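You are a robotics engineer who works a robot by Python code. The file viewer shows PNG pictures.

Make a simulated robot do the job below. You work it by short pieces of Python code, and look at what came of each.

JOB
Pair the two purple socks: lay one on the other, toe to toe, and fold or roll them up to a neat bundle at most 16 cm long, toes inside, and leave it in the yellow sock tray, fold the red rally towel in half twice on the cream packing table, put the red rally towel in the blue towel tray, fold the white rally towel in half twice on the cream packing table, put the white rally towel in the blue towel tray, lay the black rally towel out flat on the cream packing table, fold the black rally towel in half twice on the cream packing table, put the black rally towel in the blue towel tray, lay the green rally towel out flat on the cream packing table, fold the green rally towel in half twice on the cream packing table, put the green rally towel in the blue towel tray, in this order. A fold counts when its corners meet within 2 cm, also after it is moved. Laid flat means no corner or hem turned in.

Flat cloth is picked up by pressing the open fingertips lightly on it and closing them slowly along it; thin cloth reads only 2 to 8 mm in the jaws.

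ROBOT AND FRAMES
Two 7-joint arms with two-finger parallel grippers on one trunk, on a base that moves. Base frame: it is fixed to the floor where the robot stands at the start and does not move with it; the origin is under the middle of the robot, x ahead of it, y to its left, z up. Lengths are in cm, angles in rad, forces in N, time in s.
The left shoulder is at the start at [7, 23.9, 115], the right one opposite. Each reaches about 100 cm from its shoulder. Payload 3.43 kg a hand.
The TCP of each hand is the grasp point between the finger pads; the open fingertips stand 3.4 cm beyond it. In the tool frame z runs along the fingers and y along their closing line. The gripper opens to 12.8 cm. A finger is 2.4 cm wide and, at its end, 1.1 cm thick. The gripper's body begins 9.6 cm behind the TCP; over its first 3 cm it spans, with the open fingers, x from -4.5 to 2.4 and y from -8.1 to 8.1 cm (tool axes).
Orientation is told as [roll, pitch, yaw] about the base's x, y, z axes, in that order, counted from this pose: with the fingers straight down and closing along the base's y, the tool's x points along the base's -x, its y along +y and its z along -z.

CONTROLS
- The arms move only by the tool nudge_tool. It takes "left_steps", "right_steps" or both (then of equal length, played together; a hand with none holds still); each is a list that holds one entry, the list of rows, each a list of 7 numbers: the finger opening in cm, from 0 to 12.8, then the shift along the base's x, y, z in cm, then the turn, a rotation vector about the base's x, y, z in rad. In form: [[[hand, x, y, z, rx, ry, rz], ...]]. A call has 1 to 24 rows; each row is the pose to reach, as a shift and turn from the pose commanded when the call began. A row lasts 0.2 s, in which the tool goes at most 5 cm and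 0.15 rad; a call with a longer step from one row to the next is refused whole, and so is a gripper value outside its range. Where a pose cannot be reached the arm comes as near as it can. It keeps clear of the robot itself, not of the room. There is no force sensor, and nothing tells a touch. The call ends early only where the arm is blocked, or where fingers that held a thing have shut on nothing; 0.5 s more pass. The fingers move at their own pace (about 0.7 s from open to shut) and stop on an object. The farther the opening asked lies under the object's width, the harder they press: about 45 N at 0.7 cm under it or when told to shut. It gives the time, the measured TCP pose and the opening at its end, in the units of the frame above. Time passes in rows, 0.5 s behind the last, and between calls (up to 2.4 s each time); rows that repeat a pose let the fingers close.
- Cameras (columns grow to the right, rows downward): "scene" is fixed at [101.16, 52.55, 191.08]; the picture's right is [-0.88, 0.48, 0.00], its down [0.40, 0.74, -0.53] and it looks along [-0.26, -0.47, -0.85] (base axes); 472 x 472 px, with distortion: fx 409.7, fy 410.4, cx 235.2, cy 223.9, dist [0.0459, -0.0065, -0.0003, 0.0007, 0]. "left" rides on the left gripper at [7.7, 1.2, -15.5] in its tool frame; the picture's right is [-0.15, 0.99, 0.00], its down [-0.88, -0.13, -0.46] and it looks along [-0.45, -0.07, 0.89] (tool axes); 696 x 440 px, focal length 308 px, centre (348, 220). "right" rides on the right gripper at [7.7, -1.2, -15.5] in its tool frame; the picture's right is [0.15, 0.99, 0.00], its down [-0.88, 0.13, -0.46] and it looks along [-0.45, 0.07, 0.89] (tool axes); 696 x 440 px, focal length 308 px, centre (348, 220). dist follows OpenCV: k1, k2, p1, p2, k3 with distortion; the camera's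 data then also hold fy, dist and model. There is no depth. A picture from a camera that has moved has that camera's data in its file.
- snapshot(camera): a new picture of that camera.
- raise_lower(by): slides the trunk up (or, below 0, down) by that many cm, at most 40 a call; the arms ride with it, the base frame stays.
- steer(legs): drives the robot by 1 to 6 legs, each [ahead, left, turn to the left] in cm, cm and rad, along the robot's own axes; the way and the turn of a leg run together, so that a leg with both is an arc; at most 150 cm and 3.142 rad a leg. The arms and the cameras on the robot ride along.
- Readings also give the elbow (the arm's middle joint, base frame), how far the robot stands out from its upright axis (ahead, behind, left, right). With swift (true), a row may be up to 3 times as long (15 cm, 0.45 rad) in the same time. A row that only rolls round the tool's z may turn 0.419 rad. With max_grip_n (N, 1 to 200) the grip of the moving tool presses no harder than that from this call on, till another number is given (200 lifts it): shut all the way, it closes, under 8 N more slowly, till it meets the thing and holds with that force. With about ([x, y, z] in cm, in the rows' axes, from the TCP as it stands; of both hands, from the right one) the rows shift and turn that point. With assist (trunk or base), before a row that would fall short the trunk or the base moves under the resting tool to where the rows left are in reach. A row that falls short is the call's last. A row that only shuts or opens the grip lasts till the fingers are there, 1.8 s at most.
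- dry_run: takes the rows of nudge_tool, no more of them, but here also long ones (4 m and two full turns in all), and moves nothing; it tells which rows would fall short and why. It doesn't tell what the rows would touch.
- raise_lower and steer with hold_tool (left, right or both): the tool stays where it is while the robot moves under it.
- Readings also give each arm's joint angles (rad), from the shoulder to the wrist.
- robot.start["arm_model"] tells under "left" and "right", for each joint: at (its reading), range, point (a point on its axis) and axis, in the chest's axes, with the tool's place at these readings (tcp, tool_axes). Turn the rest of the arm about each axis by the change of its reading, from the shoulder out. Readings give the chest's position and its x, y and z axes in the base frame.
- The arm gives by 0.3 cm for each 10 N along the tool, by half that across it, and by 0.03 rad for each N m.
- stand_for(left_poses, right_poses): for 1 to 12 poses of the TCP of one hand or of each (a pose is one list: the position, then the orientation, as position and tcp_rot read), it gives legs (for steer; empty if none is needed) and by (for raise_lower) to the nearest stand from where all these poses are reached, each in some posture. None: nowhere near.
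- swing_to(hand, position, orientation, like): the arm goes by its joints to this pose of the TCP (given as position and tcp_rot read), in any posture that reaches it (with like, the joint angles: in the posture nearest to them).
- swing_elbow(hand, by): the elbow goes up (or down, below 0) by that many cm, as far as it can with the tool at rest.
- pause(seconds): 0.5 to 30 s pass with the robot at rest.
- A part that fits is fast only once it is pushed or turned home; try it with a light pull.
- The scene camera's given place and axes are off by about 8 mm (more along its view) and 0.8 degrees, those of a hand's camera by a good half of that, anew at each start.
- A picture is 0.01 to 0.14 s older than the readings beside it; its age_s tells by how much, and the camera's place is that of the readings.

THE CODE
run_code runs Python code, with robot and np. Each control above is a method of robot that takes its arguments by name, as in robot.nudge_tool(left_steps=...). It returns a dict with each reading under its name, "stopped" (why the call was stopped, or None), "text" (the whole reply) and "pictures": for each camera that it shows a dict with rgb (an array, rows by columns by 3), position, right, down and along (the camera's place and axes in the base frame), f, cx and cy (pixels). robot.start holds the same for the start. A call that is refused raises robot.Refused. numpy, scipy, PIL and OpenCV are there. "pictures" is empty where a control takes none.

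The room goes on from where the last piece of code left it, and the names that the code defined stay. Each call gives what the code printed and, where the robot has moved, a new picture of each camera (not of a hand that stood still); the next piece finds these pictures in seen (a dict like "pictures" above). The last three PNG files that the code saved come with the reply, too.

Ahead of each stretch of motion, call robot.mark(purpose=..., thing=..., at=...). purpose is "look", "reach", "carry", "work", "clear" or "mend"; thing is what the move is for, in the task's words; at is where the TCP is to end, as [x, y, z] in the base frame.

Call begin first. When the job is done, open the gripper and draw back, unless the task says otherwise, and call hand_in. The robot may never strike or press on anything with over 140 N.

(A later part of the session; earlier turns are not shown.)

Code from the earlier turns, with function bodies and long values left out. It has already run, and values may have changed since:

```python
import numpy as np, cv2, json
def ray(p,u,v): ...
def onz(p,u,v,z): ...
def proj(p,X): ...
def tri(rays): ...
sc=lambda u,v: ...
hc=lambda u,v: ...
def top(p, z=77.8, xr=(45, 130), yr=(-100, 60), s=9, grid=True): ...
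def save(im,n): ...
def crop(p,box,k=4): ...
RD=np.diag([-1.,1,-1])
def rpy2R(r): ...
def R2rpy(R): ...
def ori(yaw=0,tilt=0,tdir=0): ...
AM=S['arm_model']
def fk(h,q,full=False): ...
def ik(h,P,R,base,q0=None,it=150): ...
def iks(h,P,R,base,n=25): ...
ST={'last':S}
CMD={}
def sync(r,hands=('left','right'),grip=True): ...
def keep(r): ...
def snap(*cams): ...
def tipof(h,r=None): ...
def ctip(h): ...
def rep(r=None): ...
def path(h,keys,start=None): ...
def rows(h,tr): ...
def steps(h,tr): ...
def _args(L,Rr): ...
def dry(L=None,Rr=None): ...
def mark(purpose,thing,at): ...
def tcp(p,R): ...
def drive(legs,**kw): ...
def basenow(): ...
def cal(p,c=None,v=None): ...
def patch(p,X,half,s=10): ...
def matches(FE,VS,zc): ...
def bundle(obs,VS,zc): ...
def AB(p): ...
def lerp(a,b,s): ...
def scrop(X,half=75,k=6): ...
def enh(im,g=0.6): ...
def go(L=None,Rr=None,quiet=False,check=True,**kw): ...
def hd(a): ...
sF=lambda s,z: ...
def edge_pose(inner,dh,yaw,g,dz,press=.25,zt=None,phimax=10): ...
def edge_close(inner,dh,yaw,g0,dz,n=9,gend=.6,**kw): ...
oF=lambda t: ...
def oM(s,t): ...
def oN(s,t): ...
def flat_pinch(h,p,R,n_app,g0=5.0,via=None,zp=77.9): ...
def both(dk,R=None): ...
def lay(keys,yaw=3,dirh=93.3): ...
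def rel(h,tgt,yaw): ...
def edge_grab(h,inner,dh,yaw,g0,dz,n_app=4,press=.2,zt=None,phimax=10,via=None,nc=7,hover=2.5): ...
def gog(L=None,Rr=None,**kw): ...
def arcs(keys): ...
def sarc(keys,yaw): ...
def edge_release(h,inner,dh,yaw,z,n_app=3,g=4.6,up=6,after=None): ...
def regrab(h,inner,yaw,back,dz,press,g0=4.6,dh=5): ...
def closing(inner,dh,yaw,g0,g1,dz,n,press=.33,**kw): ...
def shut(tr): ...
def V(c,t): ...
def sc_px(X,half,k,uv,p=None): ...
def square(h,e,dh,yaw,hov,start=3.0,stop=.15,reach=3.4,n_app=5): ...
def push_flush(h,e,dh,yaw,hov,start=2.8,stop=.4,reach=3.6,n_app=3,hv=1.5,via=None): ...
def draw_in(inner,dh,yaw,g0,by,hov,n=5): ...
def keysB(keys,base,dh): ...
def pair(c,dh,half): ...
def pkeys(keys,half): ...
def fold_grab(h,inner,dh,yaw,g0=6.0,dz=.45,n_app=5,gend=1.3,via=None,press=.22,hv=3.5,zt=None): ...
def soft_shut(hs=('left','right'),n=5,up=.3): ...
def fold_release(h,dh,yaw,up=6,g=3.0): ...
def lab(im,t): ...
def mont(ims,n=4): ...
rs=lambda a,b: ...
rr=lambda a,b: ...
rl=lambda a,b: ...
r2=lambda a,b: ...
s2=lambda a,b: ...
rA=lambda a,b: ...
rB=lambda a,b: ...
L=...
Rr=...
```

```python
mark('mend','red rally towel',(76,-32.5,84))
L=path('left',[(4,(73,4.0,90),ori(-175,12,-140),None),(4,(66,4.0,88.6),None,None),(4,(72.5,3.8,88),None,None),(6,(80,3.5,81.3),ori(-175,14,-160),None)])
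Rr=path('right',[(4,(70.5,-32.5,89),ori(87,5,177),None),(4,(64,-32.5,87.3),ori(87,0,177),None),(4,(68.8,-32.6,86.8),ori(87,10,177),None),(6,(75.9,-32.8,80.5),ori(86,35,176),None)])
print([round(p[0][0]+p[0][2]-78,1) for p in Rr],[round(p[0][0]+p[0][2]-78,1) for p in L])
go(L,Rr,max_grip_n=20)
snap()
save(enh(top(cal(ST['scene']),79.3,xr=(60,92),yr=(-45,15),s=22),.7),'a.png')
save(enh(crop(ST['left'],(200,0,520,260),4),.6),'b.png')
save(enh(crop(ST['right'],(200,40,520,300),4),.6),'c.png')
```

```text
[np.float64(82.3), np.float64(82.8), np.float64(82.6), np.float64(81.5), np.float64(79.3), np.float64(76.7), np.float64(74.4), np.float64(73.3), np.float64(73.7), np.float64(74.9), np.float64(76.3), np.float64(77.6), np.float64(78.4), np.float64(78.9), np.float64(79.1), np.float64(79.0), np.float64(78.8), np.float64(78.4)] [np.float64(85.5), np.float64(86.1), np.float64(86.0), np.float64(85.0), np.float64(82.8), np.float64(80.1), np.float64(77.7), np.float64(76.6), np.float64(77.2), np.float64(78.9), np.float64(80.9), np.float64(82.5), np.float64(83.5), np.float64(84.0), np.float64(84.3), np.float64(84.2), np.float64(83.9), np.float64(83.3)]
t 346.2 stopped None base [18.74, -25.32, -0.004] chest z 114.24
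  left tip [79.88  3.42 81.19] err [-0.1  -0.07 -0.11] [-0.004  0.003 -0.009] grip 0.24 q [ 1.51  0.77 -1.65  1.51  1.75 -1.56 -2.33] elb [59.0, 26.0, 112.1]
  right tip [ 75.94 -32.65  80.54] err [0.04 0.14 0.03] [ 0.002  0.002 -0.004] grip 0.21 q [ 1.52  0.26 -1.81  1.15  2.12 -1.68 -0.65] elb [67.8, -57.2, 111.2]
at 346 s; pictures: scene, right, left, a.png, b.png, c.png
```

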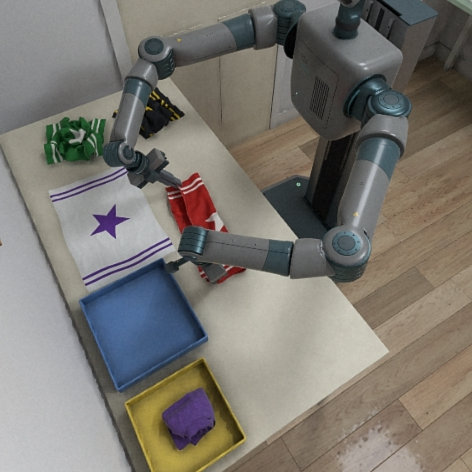

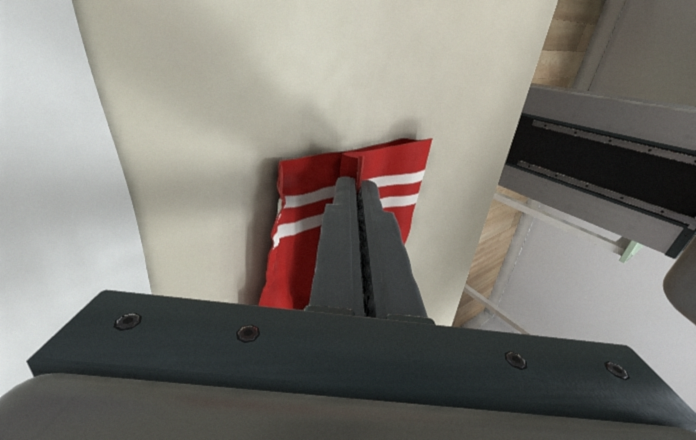

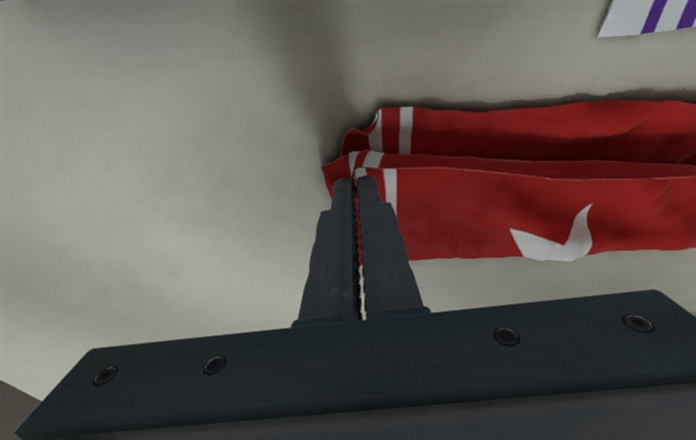

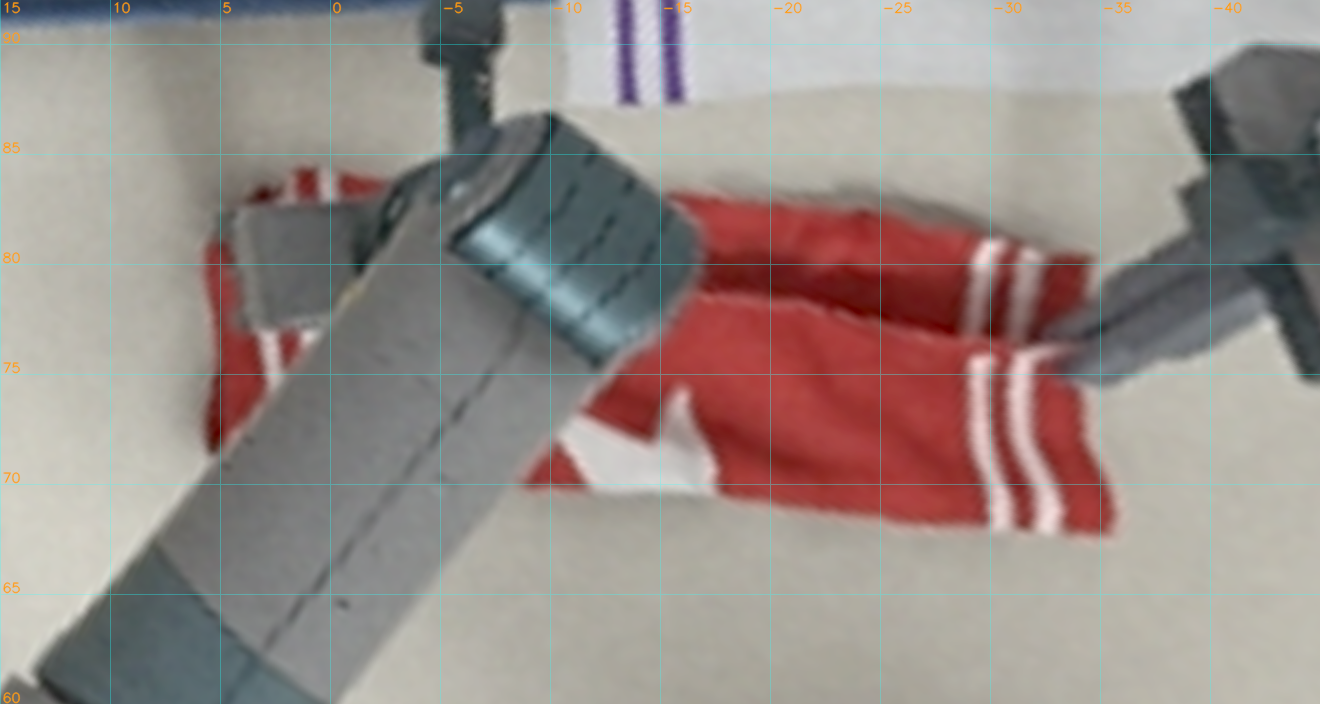

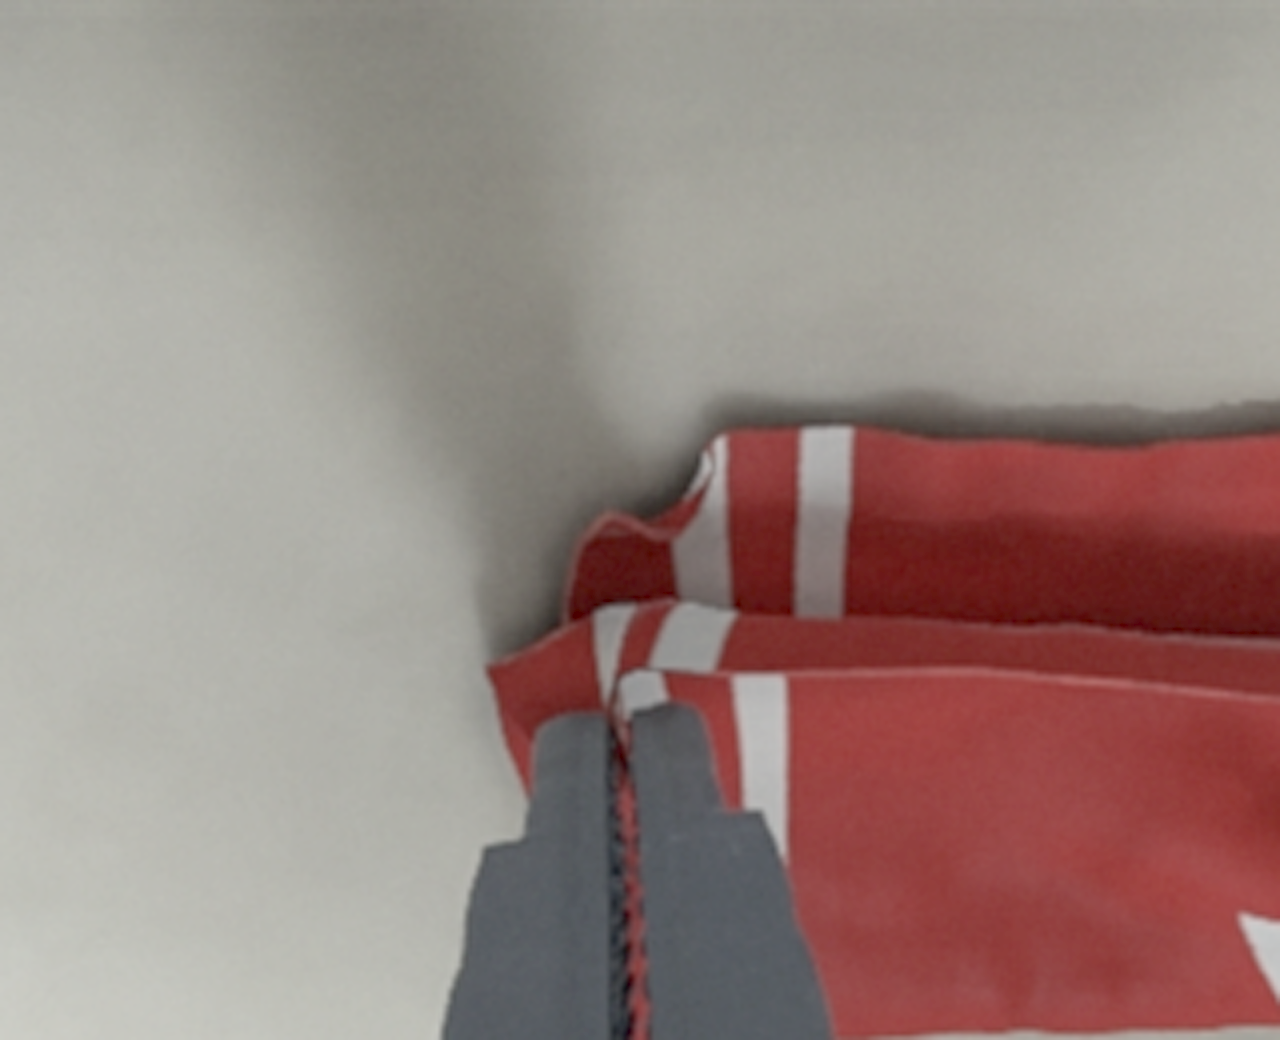

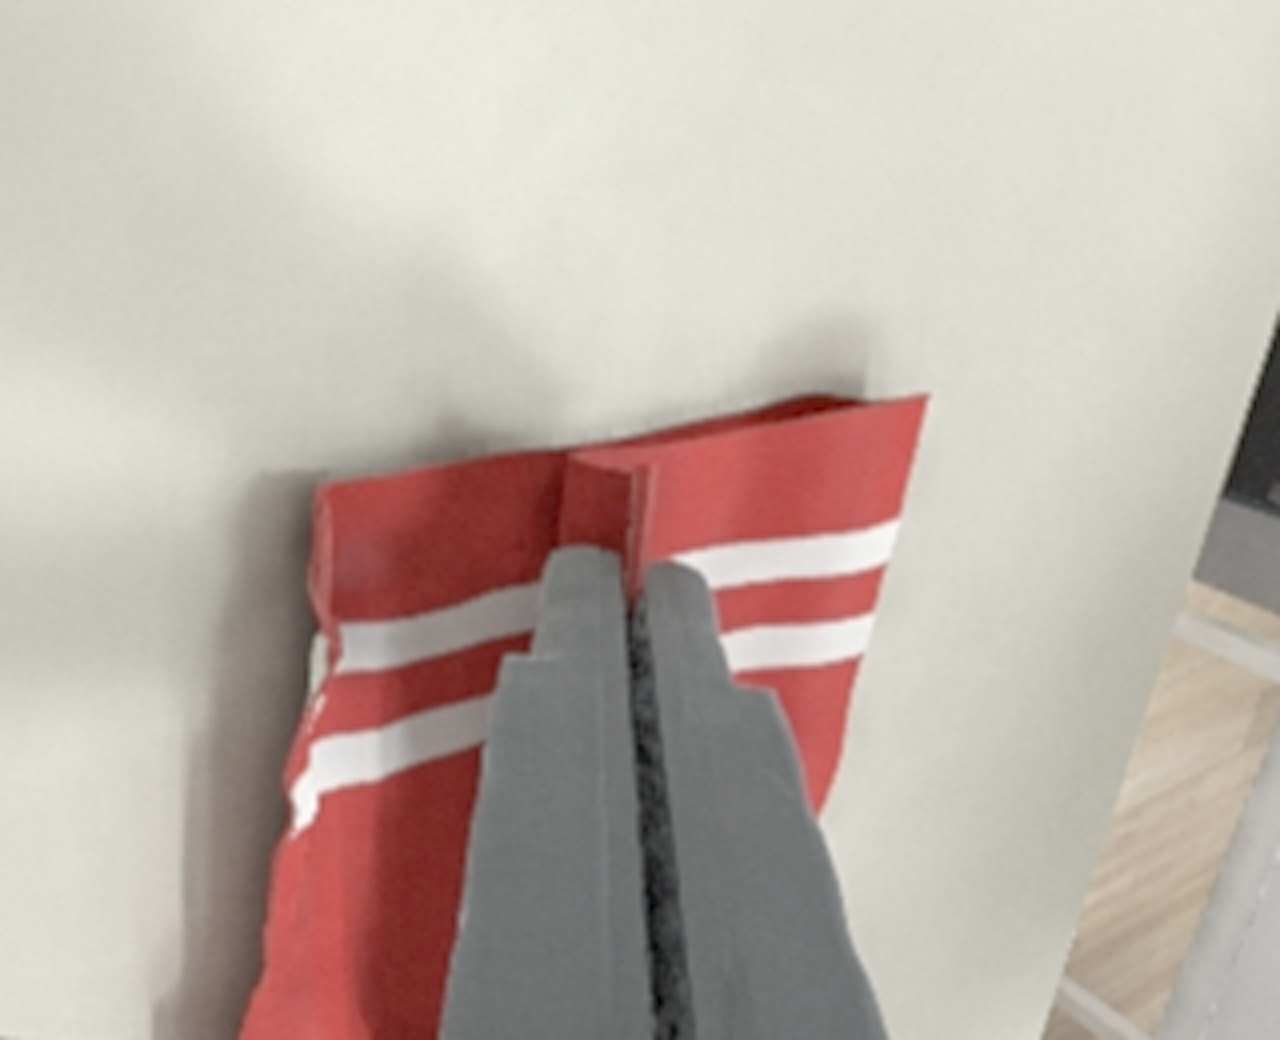

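```python
def lean_release(h,g=1.8,back=5,up=3,n=3,side=+1):
    """open with the lower finger at rest, then draw out along the fingers"""
    p=ctip(h);R=CMD[h][1];y=R[:,1]*(1 if R[2,1]>0 else -1)
    p1=p+y*(g-.2)/2
    return [(n,p1,None,g),(4,p1-R[:,2]*back+[0,0,up],None,g+.5)]
mark('work','red rally towel',(80,-33,83))
L=path('left',[(4,(80.3,2.5,81.0),None,None),(1,None,None,None)])
Rr=path('right',[(4,(78.0,-32.6,79.7),ori(86,38,176),None),(1,None,None,None)])
go(L,Rr,max_grip_n=20,quiet=True)
mark('clear','red rally towel',(80,-33,91))
L=path('left',[(3,(80.3,2.5,81.3),None,2.5),(4,(80.3,2.5,88),None,3.0),(4,(80,1.5,90),ori(-178,5,-160),4)])
Rr=path('right',lean_release('right')+[(4,(79,-33,89),ori(86,15,176),4)])
go(L,Rr)
snap()
save(enh(top(cal(ST['scene']),79.0,xr=(60,92),yr=(-45,15),s=22),.7),'a.png')
save(enh(top(cal(ST['left']),79.0,xr=(64,90),yr=(-14,10),s=40),.6),'b.png')
save(enh(top(cal(ST['right']),79.0,xr=(64,90),yr=(-42,-18),s=40),.6),'c.png')
```

```text
t 351.0 stopped None base [18.73, -25.32, -0.004] chest z 114.25
  left tip [80.01  1.62 89.92] err [ 0.02  0.13 -0.08] [-0.001  0.004  0.003] grip 3.99 q [ 1.66  0.79 -1.62  1.69  1.72 -1.6  -2.2 ] elb [58.3, 26.7, 116.9]
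  right tip [ 79.07 -32.94  88.85] err [ 0.06  0.05 -0.14] [ 0.002 -0.002  0.   ] grip 3.99 q [ 1.73  0.35 -1.81  1.45  1.97 -1.52 -0.46] elb [66.5, -61.2, 120.1]
at 351 s; pictures: scene, right, left, a.png, b.png, c.png
```

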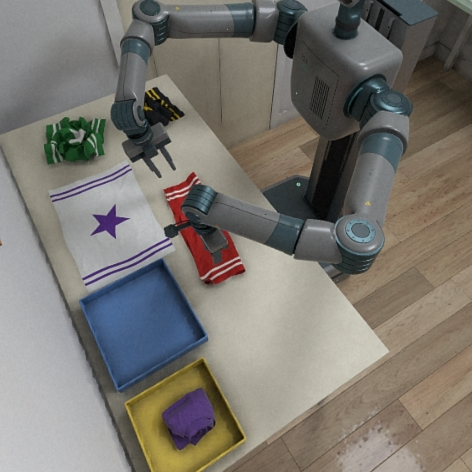

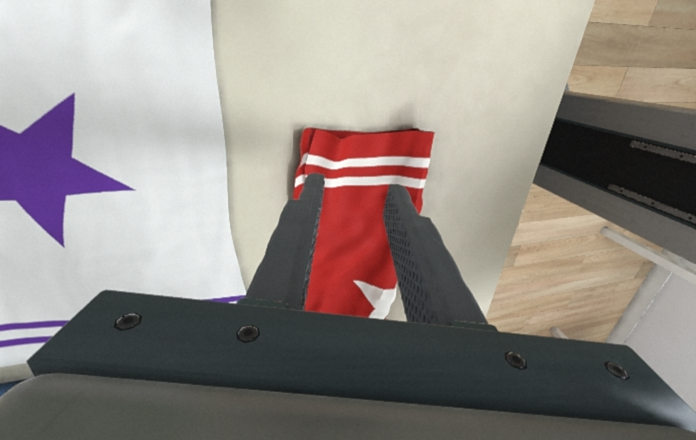

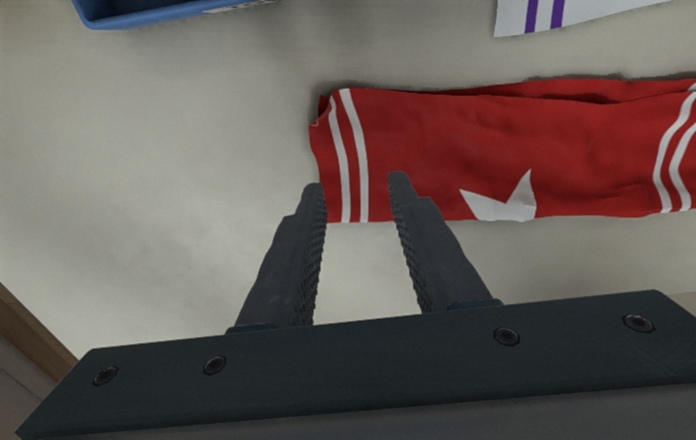

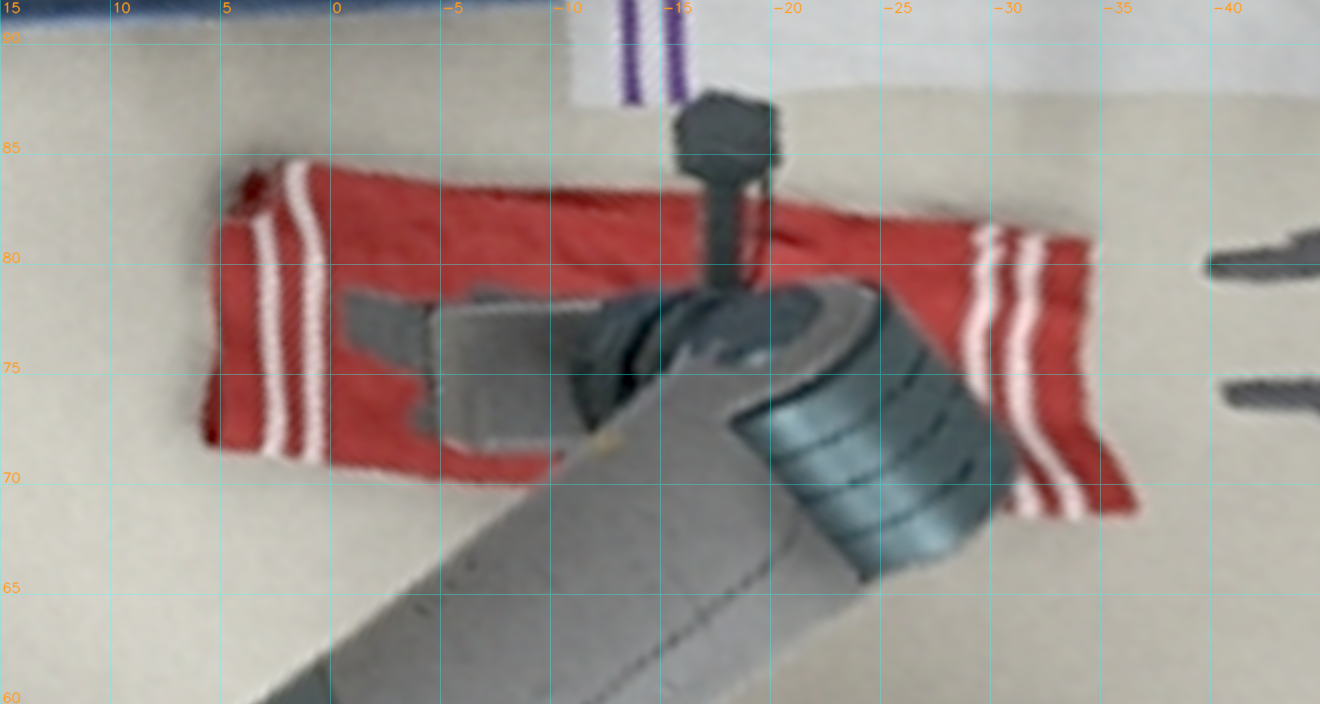

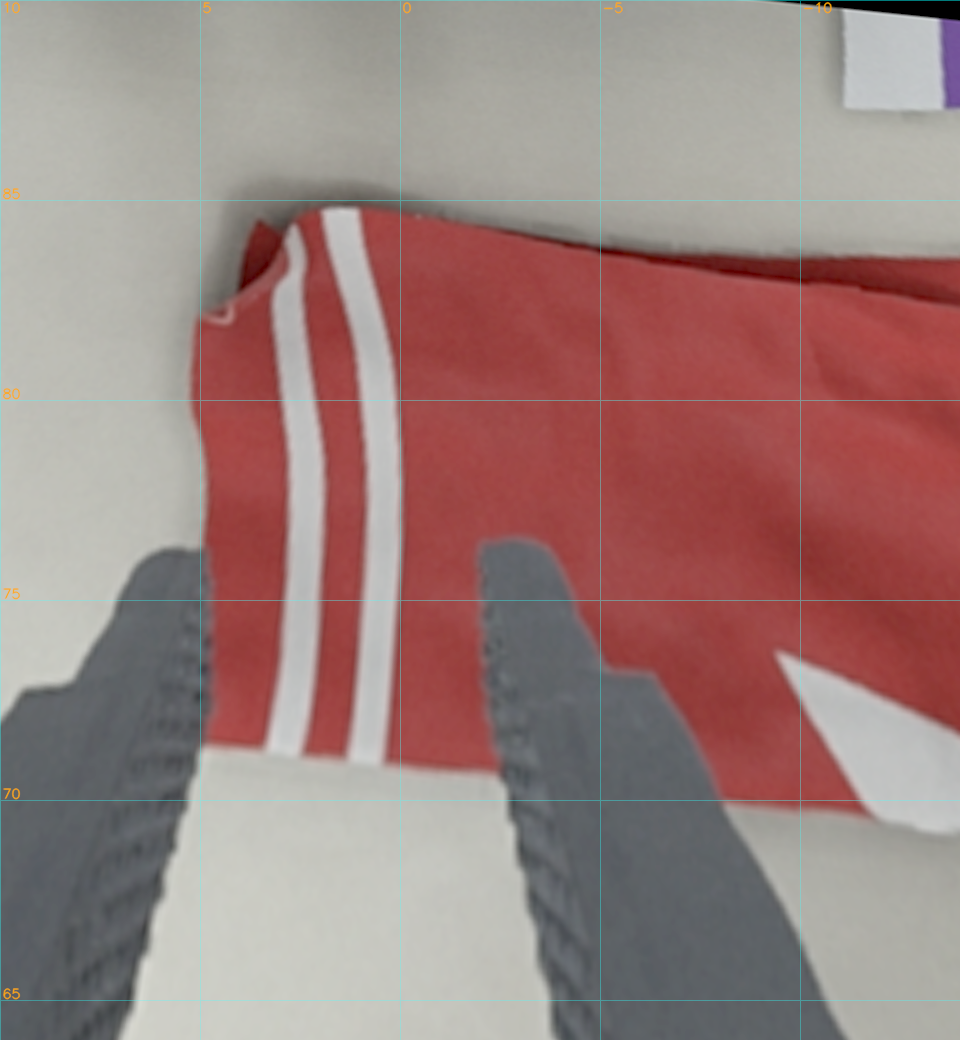

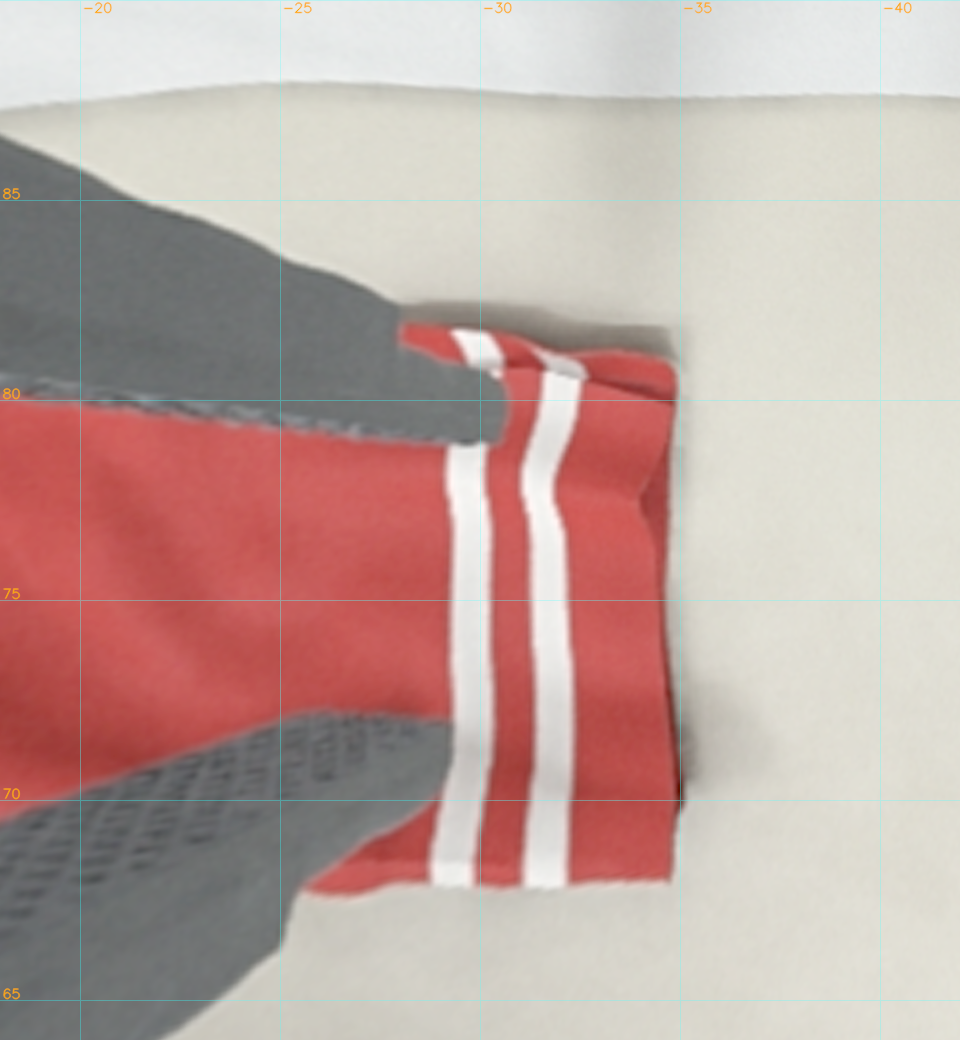

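```python
mark('work','red rally towel',(84.2,4.3,81.7))
Rw=ori(-178,0,0)
L=path('left',[(6,(80.6,1.7,81.3),Rw,0.6),(3,(81.2,2.1,79.3),None,None),(5,(83.7,3.9,78.95),None,None),(2,(83.9,4.0,78.2),None,None),(3,(83.9,4.0,78.12),None,None),(5,(83.5,3.5,85),None,3.0)])
go(L,None)
snap()
save(enh(top(cal(ST['scene']),79.0,xr=(64,90),yr=(-14,10),s=40),.7),'a.png')
save(enh(top(cal(ST['left']),79.0,xr=(64,90),yr=(-14,10),s=40),.6),'b.png')
```

```text
t 356.5 stopped None base [18.73, -25.32, -0.004] chest z 114.14
  left tip [83.53  3.59 84.93] err [ 0.05  0.1  -0.07] [-0.002  0.005  0.004] grip 3.03 q [ 1.6   0.79 -1.66  1.64  1.58 -1.5  -2.25] elb [58.5, 26.6, 114.7]
  right tip [ 79.08 -32.95  88.89] err [ 0.07  0.04 -0.1 ] [ 0.003 -0.002  0.   ] grip 3.99 q [ 1.73  0.35 -1.8   1.46  1.98 -1.52 -0.46] elb [66.5, -61.2, 120.0]
at 357 s; pictures: scene, left, a.png, b.png
```

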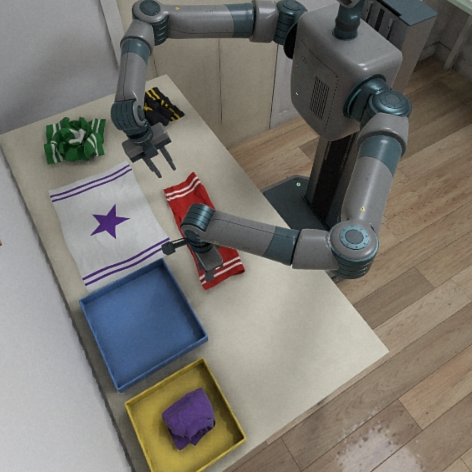

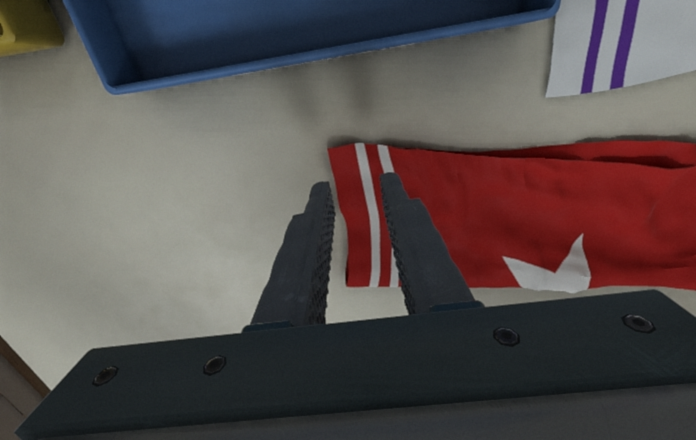

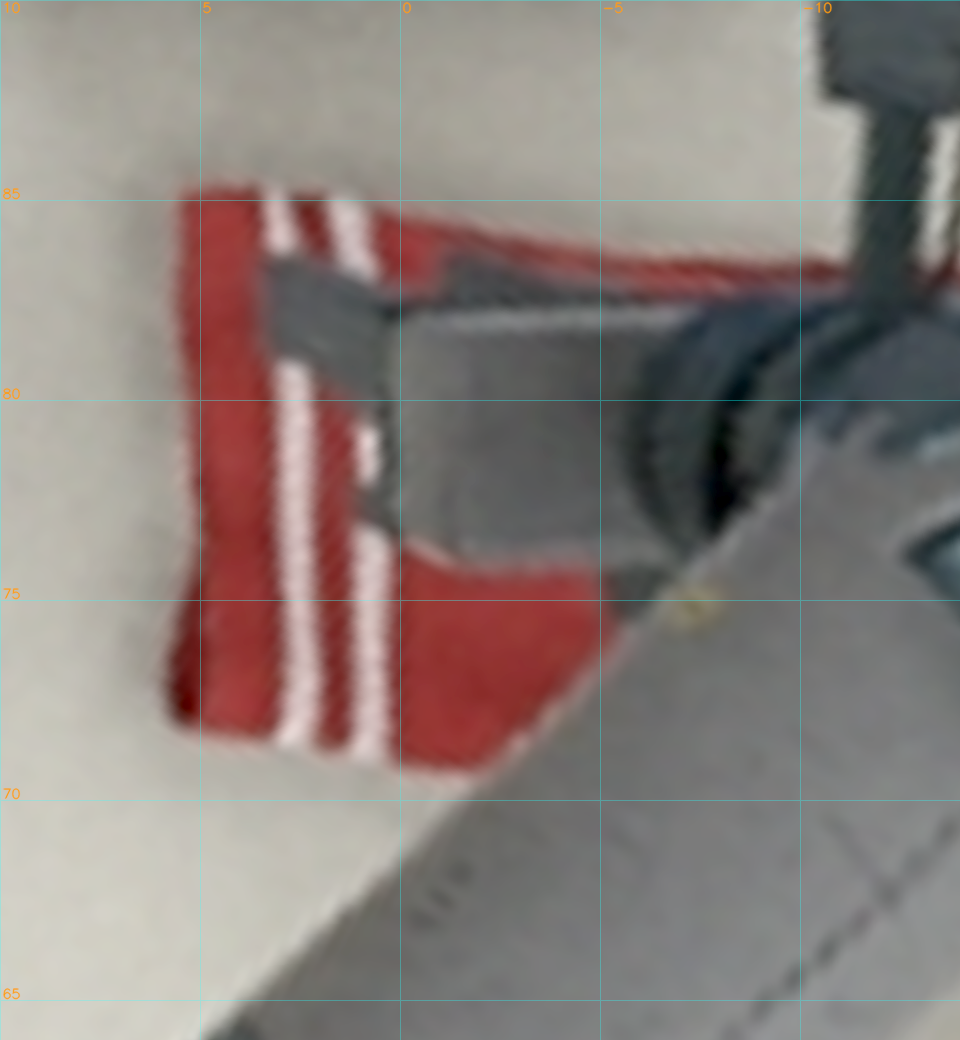

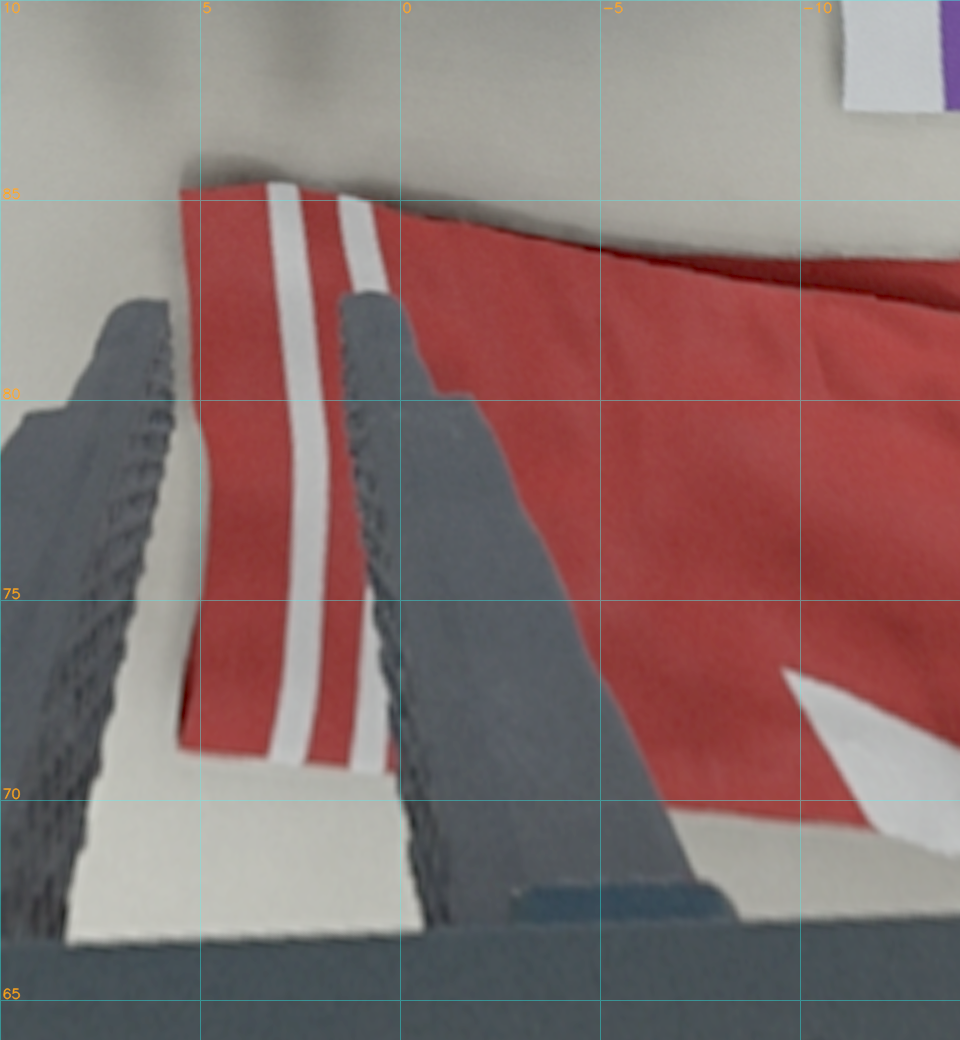

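```python
def lean(R,a,tdir): return ori(0,a,tdir)@RD.T@R
def epose(inner,dh,yaw,g,dz,al=0,ad=0,press=.33,zt=None):
    p,R,g=edge_pose(inner,dh,yaw,g,dz,press=press,zt=zt)
    return p+[0,0,.8*np.sin(np.radians(al))],lean(R,al,ad),g
for al in (0,4,6,8,10):
    pl_,Rl_,_=epose((82.6,1.6),-90,-180,5.2,.19,al,180);pr_,Rr_,_=epose((73.6,1.8),-90,0,5.2,.19,al,0)
    L=path('left',[(6,pl_+[1,0,4],Rl_,5.2),(12,None,None,None),(4,pl_,None,None)]);Rr=path('right',[(18,pr_+[-1,0,4],Rr_,5.2),(4,pr_,None,None)])
    print(al,end=' ');dry(L,Rr)
```

```text
0 dry 22 {'left': (np.float64(1.37), 0.008), 'right': (np.float64(3.78), 0.085)} right hand would fall short: row 16, 17, 18, 19, 20, 21, 22 (row 16: joint 2 at its end (1 is at the shoulder); short by 0.9 cm and 0.087 rad; no clear posture reaches the last pose from here; it does with the base 7.1 cm ahead and 7.1 to the left; it does with the tool turned by [0.262, 0.0, 0.0] rad about the base axes; with assist the robot looks for a place from which the rows are in reach)
4 dry 22 {'left': (np.float64(1.37), 0.014), 'right': (np.float64(3.77), 0.085)} right hand would fall short: row 17, 18, 19, 20, 21, 22 (row 17: joint 2 at its end (1 is at the shoulder); short by 0.9 cm and 0.087 rad; no clear posture reaches the last pose from here; it does with the base 7.1 cm ahead and 7.1 to the left; it does with the tool turned by [0.262, 0.0, 0.017] rad about the base axes; with assist the robot looks for a place from which the rows are in reach)
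6 dry 22 {'left': (np.float64(1.37), 0.019), 'right': (np.float64(3.77), 0.086)} right hand would fall short: row 17, 18, 19, 20, 21, 22 (row 17: joint 2 at its end (1 is at the shoulder); short by 0.8 cm and 0.07 rad; no clear posture reaches the last pose from here; it does with the base 7.1 cm ahead and 7.1 to the left; it does with the tool turned by [0.262, 0.0, 0.035] rad about the base axes; with assist the robot looks for a place from which the rows are in reach)
8 dry 22 {'left': (np.float64(1.37), 0.024), 'right': (np.float64(3.76), 0.086)} right hand would fall short: row 17, 18, 19, 20, 21, 22 (row 17: joint 2 at its end (1 is at the shoulder); short by 0.5 cm and 0.052 rad; no clear posture reaches the last pose from here; it does with the base 7.1 cm ahead and 7.1 to the left; it does with the tool turned by [0.192, 0.192, 0.017] rad about the base axes; with assist the robot looks for a place from which the rows are in reach)
10 dry 22 {'left': (np.float64(1.37), 0.03), 'right': (np.float64(3.76), 0.086)} right hand would fall short: row 17, 18, 19, 20, 21, 22 (row 17: joint 2 at its end (1 is at the shoulder); short by 0.3 cm and 0.035 rad; no clear posture reaches the last pose from here; it does with the base 7.1 cm ahead and 7.1 to the left; it does with the tool turned by [0.192, 0.192, 0.035] rad about the base axes; with assist the robot looks for a place from which the rows are in reach)
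at 357 s; pictures: scene
```

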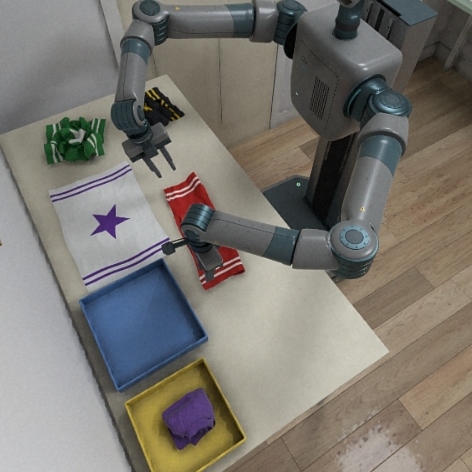

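```python
for al in (0,4,6,8,10,13):
    pl_,Rl_,_=epose((82.6,-14),-90,-180,5.2,.19,al,180);pr_,Rr_,_=epose((73.6,-14),-90,0,5.2,.19,al,0)
    L=path('left',[(6,pl_+[1,0,4],Rl_,5.2),(12,None,None,None),(4,pl_,None,None)]);Rr=path('right',[(18,pr_+[-1,0,4],Rr_,5.2),(4,pr_,None,None)])
    print(al,end=' ');dry(L,Rr)
def reach(h,tip,R,base):
    q,e,el=ik(h,tcp(tip,R),R,base,q0=ST['last'][h+'_joint angles'],it=300)
    rg=np.array(AM[h]['range']);m=np.minimum(q-rg[:,0],rg[:,1]-q)
    return round(float(e),1),np.round(q,2)
for base in [(19,-14,0,114.8),(24,-14,0,114.8),(28,-14,0,114.8),(28,-17,0,114.8)]:
    print(base)
    for h,tip,R in [('left',(82.6,4,78),lean(ori(-180),7,180)),('right',(73.6,4,78),lean(ori(0),7,0)),('left',(80.5,-15,94),lean(ori(-180),7,180)),('right',(71.5,-15,94),lean(ori(0),7,0)),('left',(78.5,-31,80),lean(ori(-180,30,90),7,180)),('right',(69.5,-31,80),lean(ori(0,30,90),7,0))]:
        print('  ',h,tip,*reach(h,tip,R,base))
```

```text
0 dry 22 {'left': (np.float64(3.46), 0.008), 'right': (np.float64(2.28), 0.085)} every row is in reach
4 dry 22 {'left': (np.float64(3.46), 0.014), 'right': (np.float64(2.28), 0.085)} every row is in reach
6 dry 22 {'left': (np.float64(3.46), 0.019), 'right': (np.float64(2.27), 0.086)} every row is in reach
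8 dry 22 {'left': (np.float64(3.46), 0.024), 'right': (np.float64(2.27), 0.086)} every row is in reach
10 dry 22 {'left': (np.float64(3.46), 0.03), 'right': (np.float64(2.27), 0.086)} every row is in reach
13 dry 22 {'left': (np.float64(3.46), 0.038), 'right': (np.float64(2.27), 0.087)} every row is in reach
(19, -14, 0, 114.8)
   left (82.6, 4, 78) 0.0 [ 1.48  0.54 -1.7   1.49  1.61 -1.47 -2.2 ]
   right (73.6, 4, 78) 0.0 [ 1.73 -0.21 -2.06  1.46  1.67 -1.08  1.63]
   left (80.5, -15, 94) 0.0 [ 1.68  0.19 -1.58  1.39  1.79 -1.64 -1.94]
   right (71.5, -15, 94) 0.0 [ 2.05  0.27 -1.98  1.97  1.79 -1.16  1.59]
   left (78.5, -31, 80) 5.3 [ 1.41 -0.37 -1.65  0.82  1.39 -1.89 -1.95]
   right (69.5, -31, 80) 0.0 [ 1.62  1.01 -2.    2.15  1.52 -0.71  1.05]
(24, -14, 0, 114.8)
   left (82.6, 4, 78) 0.0 [ 1.48  0.61 -1.71  1.69  1.58 -1.45 -2.06]
   right (73.6, 4, 78) 0.0 [ 1.75 -0.22 -2.05  1.6   1.62 -1.08  1.79]
   left (80.5, -15, 94) 0.0 [ 1.68  0.24 -1.58  1.58  1.8  -1.62 -1.79]
   right (71.5, -15, 94) 0.0 [ 2.08  0.26 -1.96  2.11  1.76 -1.14  1.73]
   left (78.5, -31, 80) 3.6 [ 1.36 -0.37 -1.58  0.95  1.35 -1.98 -1.85]
   right (69.5, -31, 80) 0.0 [ 1.61  1.07 -2.01  2.3   1.37 -0.72  1.2 ]
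(28, -14, 0, 114.8)
   left (82.6, 4, 78) 0.0 [ 1.47  0.65 -1.71  1.83  1.56 -1.44 -1.96]
   right (73.6, 4, 78) 0.0 [ 1.76 -0.23 -2.04  1.71  1.58 -1.08  1.92]
   left (80.5, -15, 94) 0.0 [ 1.69  0.26 -1.57  1.72  1.81 -1.6  -1.68]
   right (71.5, -15, 94) 0.0 [ 2.1   0.25 -1.95  2.22  1.75 -1.13  1.86]
   left (78.5, -31, 80) 2.7 [ 1.37 -0.37 -1.63  1.05  1.44 -1.98 -1.73]
   right (69.5, -31, 80) 0.0 [ 1.58  1.11 -2.02  2.41  1.25 -0.74  1.31]
(28, -17, 0, 114.8)
   left (82.6, 4, 78) 0.0 [ 1.47  0.72 -1.72  1.84  1.56 -1.45 -2.01]
   right (73.6, 4, 78) 0.0 [ 1.76 -0.3  -2.04  1.62  1.62 -1.08  1.89]
   left (80.5, -15, 94) 0.0 [ 1.69  0.33 -1.57  1.77  1.81 -1.6  -1.7 ]
   right (71.5, -15, 94) 0.0 [ 2.1   0.17 -1.94  2.16  1.77 -1.12  1.87]
   left (78.5, -31, 80) 0.4 [ 1.39 -0.37 -1.68  1.03  1.49 -1.98 -1.75]
   right (69.5, -31, 80) 0.0 [ 1.57  1.03 -2.    2.43  1.17 -0.76  1.45]
at 357 s; pictures: scene
```

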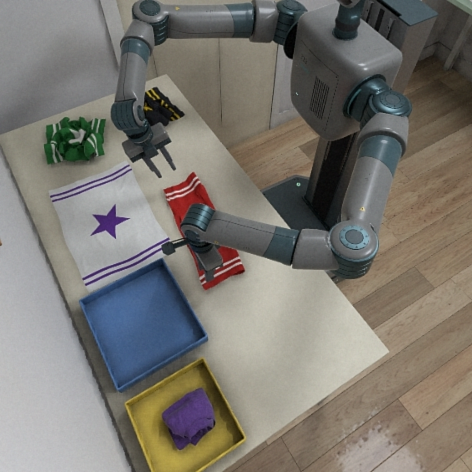

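```python
def okpose(h,tip,R,base):
    q,e,el=ik(h,tcp(tip,R),R,base,q0=np.array([1.6,.4,-1.75,1.7,1.7,-1.4,-1.9 if h=='left' else 1.5]),it=120)
    rg=np.array(AM[h]['range']);m=np.minimum(q-rg[:,0],rg[:,1]-q)
    return (m.min() if e<.1 else -e),q,el
def P2(ln): return [('left',(82.6,4,78),lean(ori(-180),7,180)),('right',(73.6,4,78),lean(ori(0),7,0)),('left',(80.5,-15,94),lean(ori(-180),7,180)),('right',(71.5,-15,94),lean(ori(0),7,0)),('left',(78.5,-32,80),lean(ori(-180,ln,90),7,180)),('right',(69.5,-32,80),lean(ori(0,ln,90),7,0))]
for ln in (20,30):
  for hdg in (0,-.25,-.5):
    for bx in (20,25,30):
        print(ln,hdg,bx,[(by,round(min(okpose(*p,(bx,by,hdg,114.8))[0] for p in P2(ln)),2)) for by in (-22,-18,-14,-8,-2,4,10)])
```

```text
20 0 20 [(-22, np.float64(0.07)), (-18, np.float64(0.03)), (-14, np.float64(-2.32)), (-8, np.float64(-6.91)), (-2, np.float64(-11.57)), (4, np.float64(-16.35)), (10, np.float64(-21.2))]
20 0 25 [(-22, np.float64(0.07)), (-18, np.float64(0.09)), (-14, np.float64(-0.77)), (-8, np.float64(-5.69)), (-2, np.float64(-10.62)), (4, np.float64(-15.59)), (10, np.float64(-20.61))]
20 0 30 [(-22, np.float64(-0.65)), (-18, np.float64(-0.92)), (-14, np.float64(-0.76)), (-8, np.float64(-4.91)), (-2, np.float64(-10.07)), (4, np.float64(-15.18)), (10, np.float64(-20.32))]
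20 -0.25 20 [(-22, np.float64(-8.88)), (-18, np.float64(-5.22)), (-14, np.float64(-1.02)), (-8, np.float64(0.11)), (-2, np.float64(-2.79)), (4, np.float64(-7.17)), (10, np.float64(-11.65))]
20 -0.25 25 [(-22, np.float64(-8.49)), (-18, np.float64(-4.6)), (-14, np.float64(-0.31)), (-8, np.float64(0.13)), (-2, np.float64(-1.28)), (4, np.float64(-5.93)), (10, np.float64(-10.61))]
20 -0.25 30 [(-22, np.float64(-8.55)), (-18, np.float64(-4.2)), (-14, np.float64(-0.11)), (-8, np.float64(0.13)), (-2, np.float64(-0.25)), (4, np.float64(-5.15)), (10, np.float64(-9.98))]
20 -0.5 20 [(-22, np.float64(-20.07)), (-18, np.float64(-16.25)), (-14, np.float64(-12.39)), (-8, np.float64(-6.78)), (-2, np.float64(-0.73)), (4, np.float64(-0.5)), (10, np.float64(-6.61))]
20 -0.5 25 [(-22, np.float64(-19.54)), (-18, np.float64(-15.54)), (-14, np.float64(-11.46)), (-8, np.float64(-5.27)), (-2, np.float64(0.03)), (4, np.float64(0.15)), (10, np.float64(-2.81))]
20 -0.5 30 [(-22, np.float64(-17.43)), (-18, np.float64(-13.36)), (-14, np.float64(-9.3)), (-8, np.float64(-3.9)), (-2, np.float64(0.03)), (4, np.float64(0.17)), (10, np.float64(-1.54))]
30 0 20 [(-22, np.float64(0.03)), (-18, np.float64(-2.61)), (-14, np.float64(-5.7)), (-8, np.float64(-10.34)), (-2, np.float64(-14.71)), (4, np.float64(-19.69)), (10, np.float64(-24.67))]
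30 0 25 [(-22, np.float64(0.07)), (-18, np.float64(-1.08)), (-14, np.float64(-4.11)), (-8, np.float64(-8.95)), (-2, np.float64(-14.16)), (4, np.float64(-19.31)), (10, np.float64(-24.38))]
30 0 30 [(-22, np.float64(-0.19)), (-18, np.float64(0.03)), (-14, np.float64(-3.16)), (-8, np.float64(-7.94)), (-2, np.float64(-13.9)), (4, np.float64(-19.08)), (10, np.float64(-24.15))]
30 -0.25 20 [(-22, np.float64(-8.88)), (-18, np.float64(-5.22)), (-14, np.float64(-1.02)), (-8, np.float64(-1.69)), (-2, np.float64(-6.08)), (4, np.float64(-10.55)), (10, np.float64(-15.07))]
30 -0.25 25 [(-22, np.float64(-8.49)), (-18, np.float64(-4.6)), (-14, np.float64(-0.31)), (-8, np.float64(0.03)), (-2, np.float64(-4.75)), (4, np.float64(-9.4)), (10, np.float64(-14.19))]
30 -0.25 30 [(-22, np.float64(-8.55)), (-18, np.float64(-4.2)), (-14, np.float64(-0.11)), (-8, np.float64(0.04)), (-2, np.float64(-3.74)), (4, np.float64(-8.79)), (10, np.float64(-13.72))]
30 -0.5 20 [(-22, np.float64(-20.07)), (-18, np.float64(-16.25)), (-14, np.float64(-12.39)), (-8, np.float64(-6.78)), (-2, np.float64(-0.73)), (4, np.float64(-5.04)), (10, np.float64(-7.68))]
30 -0.5 25 [(-22, np.float64(-19.54)), (-18, np.float64(-15.54)), (-14, np.float64(-11.46)), (-8, np.float64(-5.27)), (-2, np.float64(0.03)), (4, np.float64(-1.7)), (10, np.float64(-6.14))]
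30 -0.5 30 [(-22, np.float64(-17.43)), (-18, np.float64(-13.36)), (-14, np.float64(-9.3)), (-8, np.float64(-3.9)), (-2, np.float64(0.03)), (4, np.float64(-0.36)), (10, np.float64(-5.01))]
at 357 s; pictures: none, as the robot has not moved
```

```python
def segd(a,b,c,d):
    t=np.linspace(0,1,25)[:,None];P=a+(b-a)*t;Q=c+(d-c)*t
    return np.linalg.norm(P[:,None]-Q[None],axis=-1).min()
def pairok(lp,rp,base):
    ml,ql,el=okpose('left',*lp,base);mr,qr,er=okpose('right',*rp,base)
    wl=np.array(lp[0])-27*lp[1][:,2];wr=np.array(rp[0])-27*rp[1][:,2]
    hl=np.array(lp[0])-13*lp[1][:,2];hr=np.array(rp[0])-13*rp[1][:,2]
    return min(ml,mr),min(segd(el,wl,er,wr),segd(el,wl,wr,hr),segd(er,wr,wl,hl))
PP=[(((82.6,2,79),lean(ori(-180),24,180)),((73.6,4,78),lean(ori(0),4,0))),
    (((80.5,-15,94),lean(ori(-180),14,180)),((71.5,-15,94),lean(ori(0),14,0))),
    (((78.5,-32,80),lean(ori(-180,28,90),14,180)),((69.5,-32,80),lean(ori(0,28,90),10,0)))]
for bx in (18.7,21,23,25):
    print(bx,[(by,*np.round(np.min([pairok(a,b,(bx,by,0,114.8)) for a,b in PP],0),2).tolist()) for by in (-25.3,-23.5,-22,-20.5,-19)])
```

```text
18.7 [(-25.3, -1.34, 8.95), (-23.5, -0.11, 9.44), (-22, -1.06, 9.84), (-20.5, -2.04, 10.21), (-19, -3.04, 10.57)]
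21 [(-25.3, -0.97, 10.33), (-23.5, 0.03, 10.85), (-22, 0.03, 11.23), (-20.5, -1.04, 11.6), (-19, -2.07, 11.95)]
23 [(-25.3, -0.75, 11.39), (-23.5, 0.03, 11.89), (-22, 0.04, 12.29), (-20.5, -0.25, 12.67), (-19, -1.29, 13.03)]
25 [(-25.3, -0.61, 12.36), (-23.5, 0.04, 12.87), (-22, 0.07, 13.26), (-20.5, 0.03, 13.63), (-19, -0.6, 13.99)]
at 357 s; pictures: none, as the robot has not moved
```

```python
PP=[(((82.6,4,78),lean(ori(-180),9,180)),((73.6,4,78),lean(ori(0),9,0))),
    (((80.5,-15,94),lean(ori(-180),13,180)),((71.5,-15,94),lean(ori(0),13,0))),
    (((78.5,-32,80),lean(ori(-180,28,90),13,180)),((69.5,-32,80),lean(ori(0,28,90),13,0)))]
for hdg,bys in ((0,(-23,-21,-19)),(-.3,(-12,-9,-6)),(-.5,(-4,-1,2)),(-.7,(3,6,9))):
  for bx in (25,29,33):
    print(hdg,bx,[(by,np.round([pairok(a,b,(bx,by,hdg,114.8)) for a,b in PP],2).T.tolist()) for by in bys])
```

```text
0 25 [(-23, [[0.04, 0.4, 0.09], [13.28, 18.63, 17.8]]), (-21, [[0.09, 0.41, 0.05], [13.68, 18.79, 17.53]]), (-19, [[0.14, 0.39, -0.45], [14.04, 18.93, 16.98]])]
0 29 [(-23, [[0.03, 0.39, -1.31], [14.23, 19.48, 18.65]]), (-21, [[0.08, 0.34, -1.36], [14.61, 19.62, 18.51]]), (-19, [[0.12, 0.3, -1.3], [14.95, 19.71, 18.32]])]
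0 33 [(-23, [[0.03, 0.3, -4.35], [15.04, 18.77, 19.14]]), (-21, [[0.05, 0.26, -4.38], [15.39, 18.76, 19.07]]), (-19, [[0.09, 0.21, -4.3], [15.71, 18.77, 18.98]])]
-0.3 25 [(-12, [[-0.33, 0.45, 0.21], [16.04, 20.25, 18.47]]), (-9, [[0.06, 0.44, 0.13], [16.34, 20.32, 17.97]]), (-6, [[0.12, 0.4, -0.17], [16.58, 20.34, 16.86]])]
-0.3 29 [(-12, [[-0.11, 0.37, 0.21], [16.61, 20.55, 19.07]]), (-9, [[0.05, 0.32, 0.17], [16.83, 20.57, 18.82]]), (-6, [[0.12, 0.28, 0.06], [16.99, 20.59, 18.38]])]
-0.3 33 [(-12, [[-0.2, 0.26, 0.1], [16.99, 20.36, 19.32]]), (-9, [[0.04, 0.21, 0.13], [17.11, 20.44, 19.24]]), (-6, [[0.11, 0.17, 0.09], [17.09, 20.53, 19.05]])]
-0.5 25 [(-4, [[-0.67, 0.45, 0.19], [16.94, 20.58, 18.57]]), (-1, [[0.04, 0.48, 0.15], [17.06, 20.59, 17.86]]), (2, [[0.11, 0.48, -0.56], [17.15, 20.59, 16.25]])]
-0.5 29 [(-4, [[0.03, 0.4, 0.23], [17.18, 20.61, 19.12]]), (-1, [[0.05, 0.38, 0.19], [17.23, 20.61, 18.81]]), (2, [[0.12, 0.36, 0.1], [17.23, 20.61, 18.08]])]
-0.5 33 [(-4, [[0.03, 0.28, 0.26], [17.23, 20.61, 19.33]]), (-1, [[0.05, 0.25, 0.23], [17.23, 20.61, 19.24]]), (2, [[0.12, 0.23, 0.14], [17.23, 20.61, 18.95]])]
-0.7 25 [(3, [[-2.51, 0.41, 0.19], [17.22, 20.61, 18.67]]), (6, [[0.03, 0.47, 0.14], [17.23, 20.61, 17.73]]), (9, [[0.07, 0.5, -1.45], [17.23, 20.61, 16.91]])]
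-0.7 29 [(3, [[-0.68, 0.45, 0.23], [17.23, 20.61, 19.18]]), (6, [[0.03, 0.49, 0.18], [17.23, 20.61, 18.81]]), (9, [[0.1, 0.49, 0.11], [17.23, 20.61, 17.51]])]
-0.7 33 [(3, [[0.03, 0.37, 0.26], [17.23, 20.61, 19.33]]), (6, [[0.05, 0.36, 0.22], [17.23, 20.61, 19.25]]), (9, [[0.12, 0.36, 0.17], [17.23, 20.61, 18.83]])]
at 357 s; pictures: none, as the robot has not moved
```

```python
mark('reach','red rally towel',(73.6,4.4,85))
drive([[6.25,4.3,0.004]],hold_tool='left')
AL=9
pl_,Rl_,_=epose((82.5,1.6),-90,-180,5.2,.19,AL,180);pr_,Rr_,_=epose((73.6,1.8),-90,0,5.2,.19,AL,0)
L=path('left',[(7,pl_+[0,0,4],Rl_,5.2),(9,None,None,None)])
Rr=path('right',[(9,(73,-12,86),lean(ori(25),AL,0),5.2),(7,pr_+[0,0,4],Rr_,5.2)])
print(steps('left',L),steps('right',Rr))
go(L,Rr)
snap()
save(enh(top(cal(ST['left']),78.6,xr=(66,90),yr=(-10,12),s=40),.6),'a.png')
save(enh(top(cal(ST['right']),78.6,xr=(66,90),yr=(-10,12),s=40),.6),'b.png')
```

```text
t 358.7 stopped None base [25.56, -20.81, 0.001] chest z 114.22
  left tip [83.55  3.69 84.96] err [0. 0. 0.] [0. 0. 0.] grip 3.03 q [ 1.61  0.8  -1.68  1.88  1.57 -1.49 -2.03] elb [64.3, 31.6, 115.1]
  right tip [ 85.44 -28.32  88.91] err [0. 0. 0.] [0. 0. 0.] grip 3.99 q [ 1.74  0.35 -1.83  1.46  1.99 -1.51 -0.46] elb [73.0, -56.6, 120.6]
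(np.float64(0.66), 0.023) (np.float64(2.76), 0.127)
t 362.5 stopped None base [25.55, -20.81, 0.001] chest z 114.29
  left tip [82.53  4.2  81.94] err [ 0.02 -0.    0.04] [-0.001 -0.003 -0.003] grip 5.22 q [ 1.55  0.78 -1.68  1.76  1.67 -1.51 -2.17] elb [64.9, 30.8, 113.2]
  right tip [73.55  4.35 81.91] err [-0.05 -0.02  0.01] [-0.008  0.    -0.003] grip 5.19 q [ 1.75 -0.37 -1.91  1.43  1.65 -1.27  1.78] elb [70.6, -26.6, 120.3]
at 362 s; pictures: scene, right, left, a.png, b.png
```

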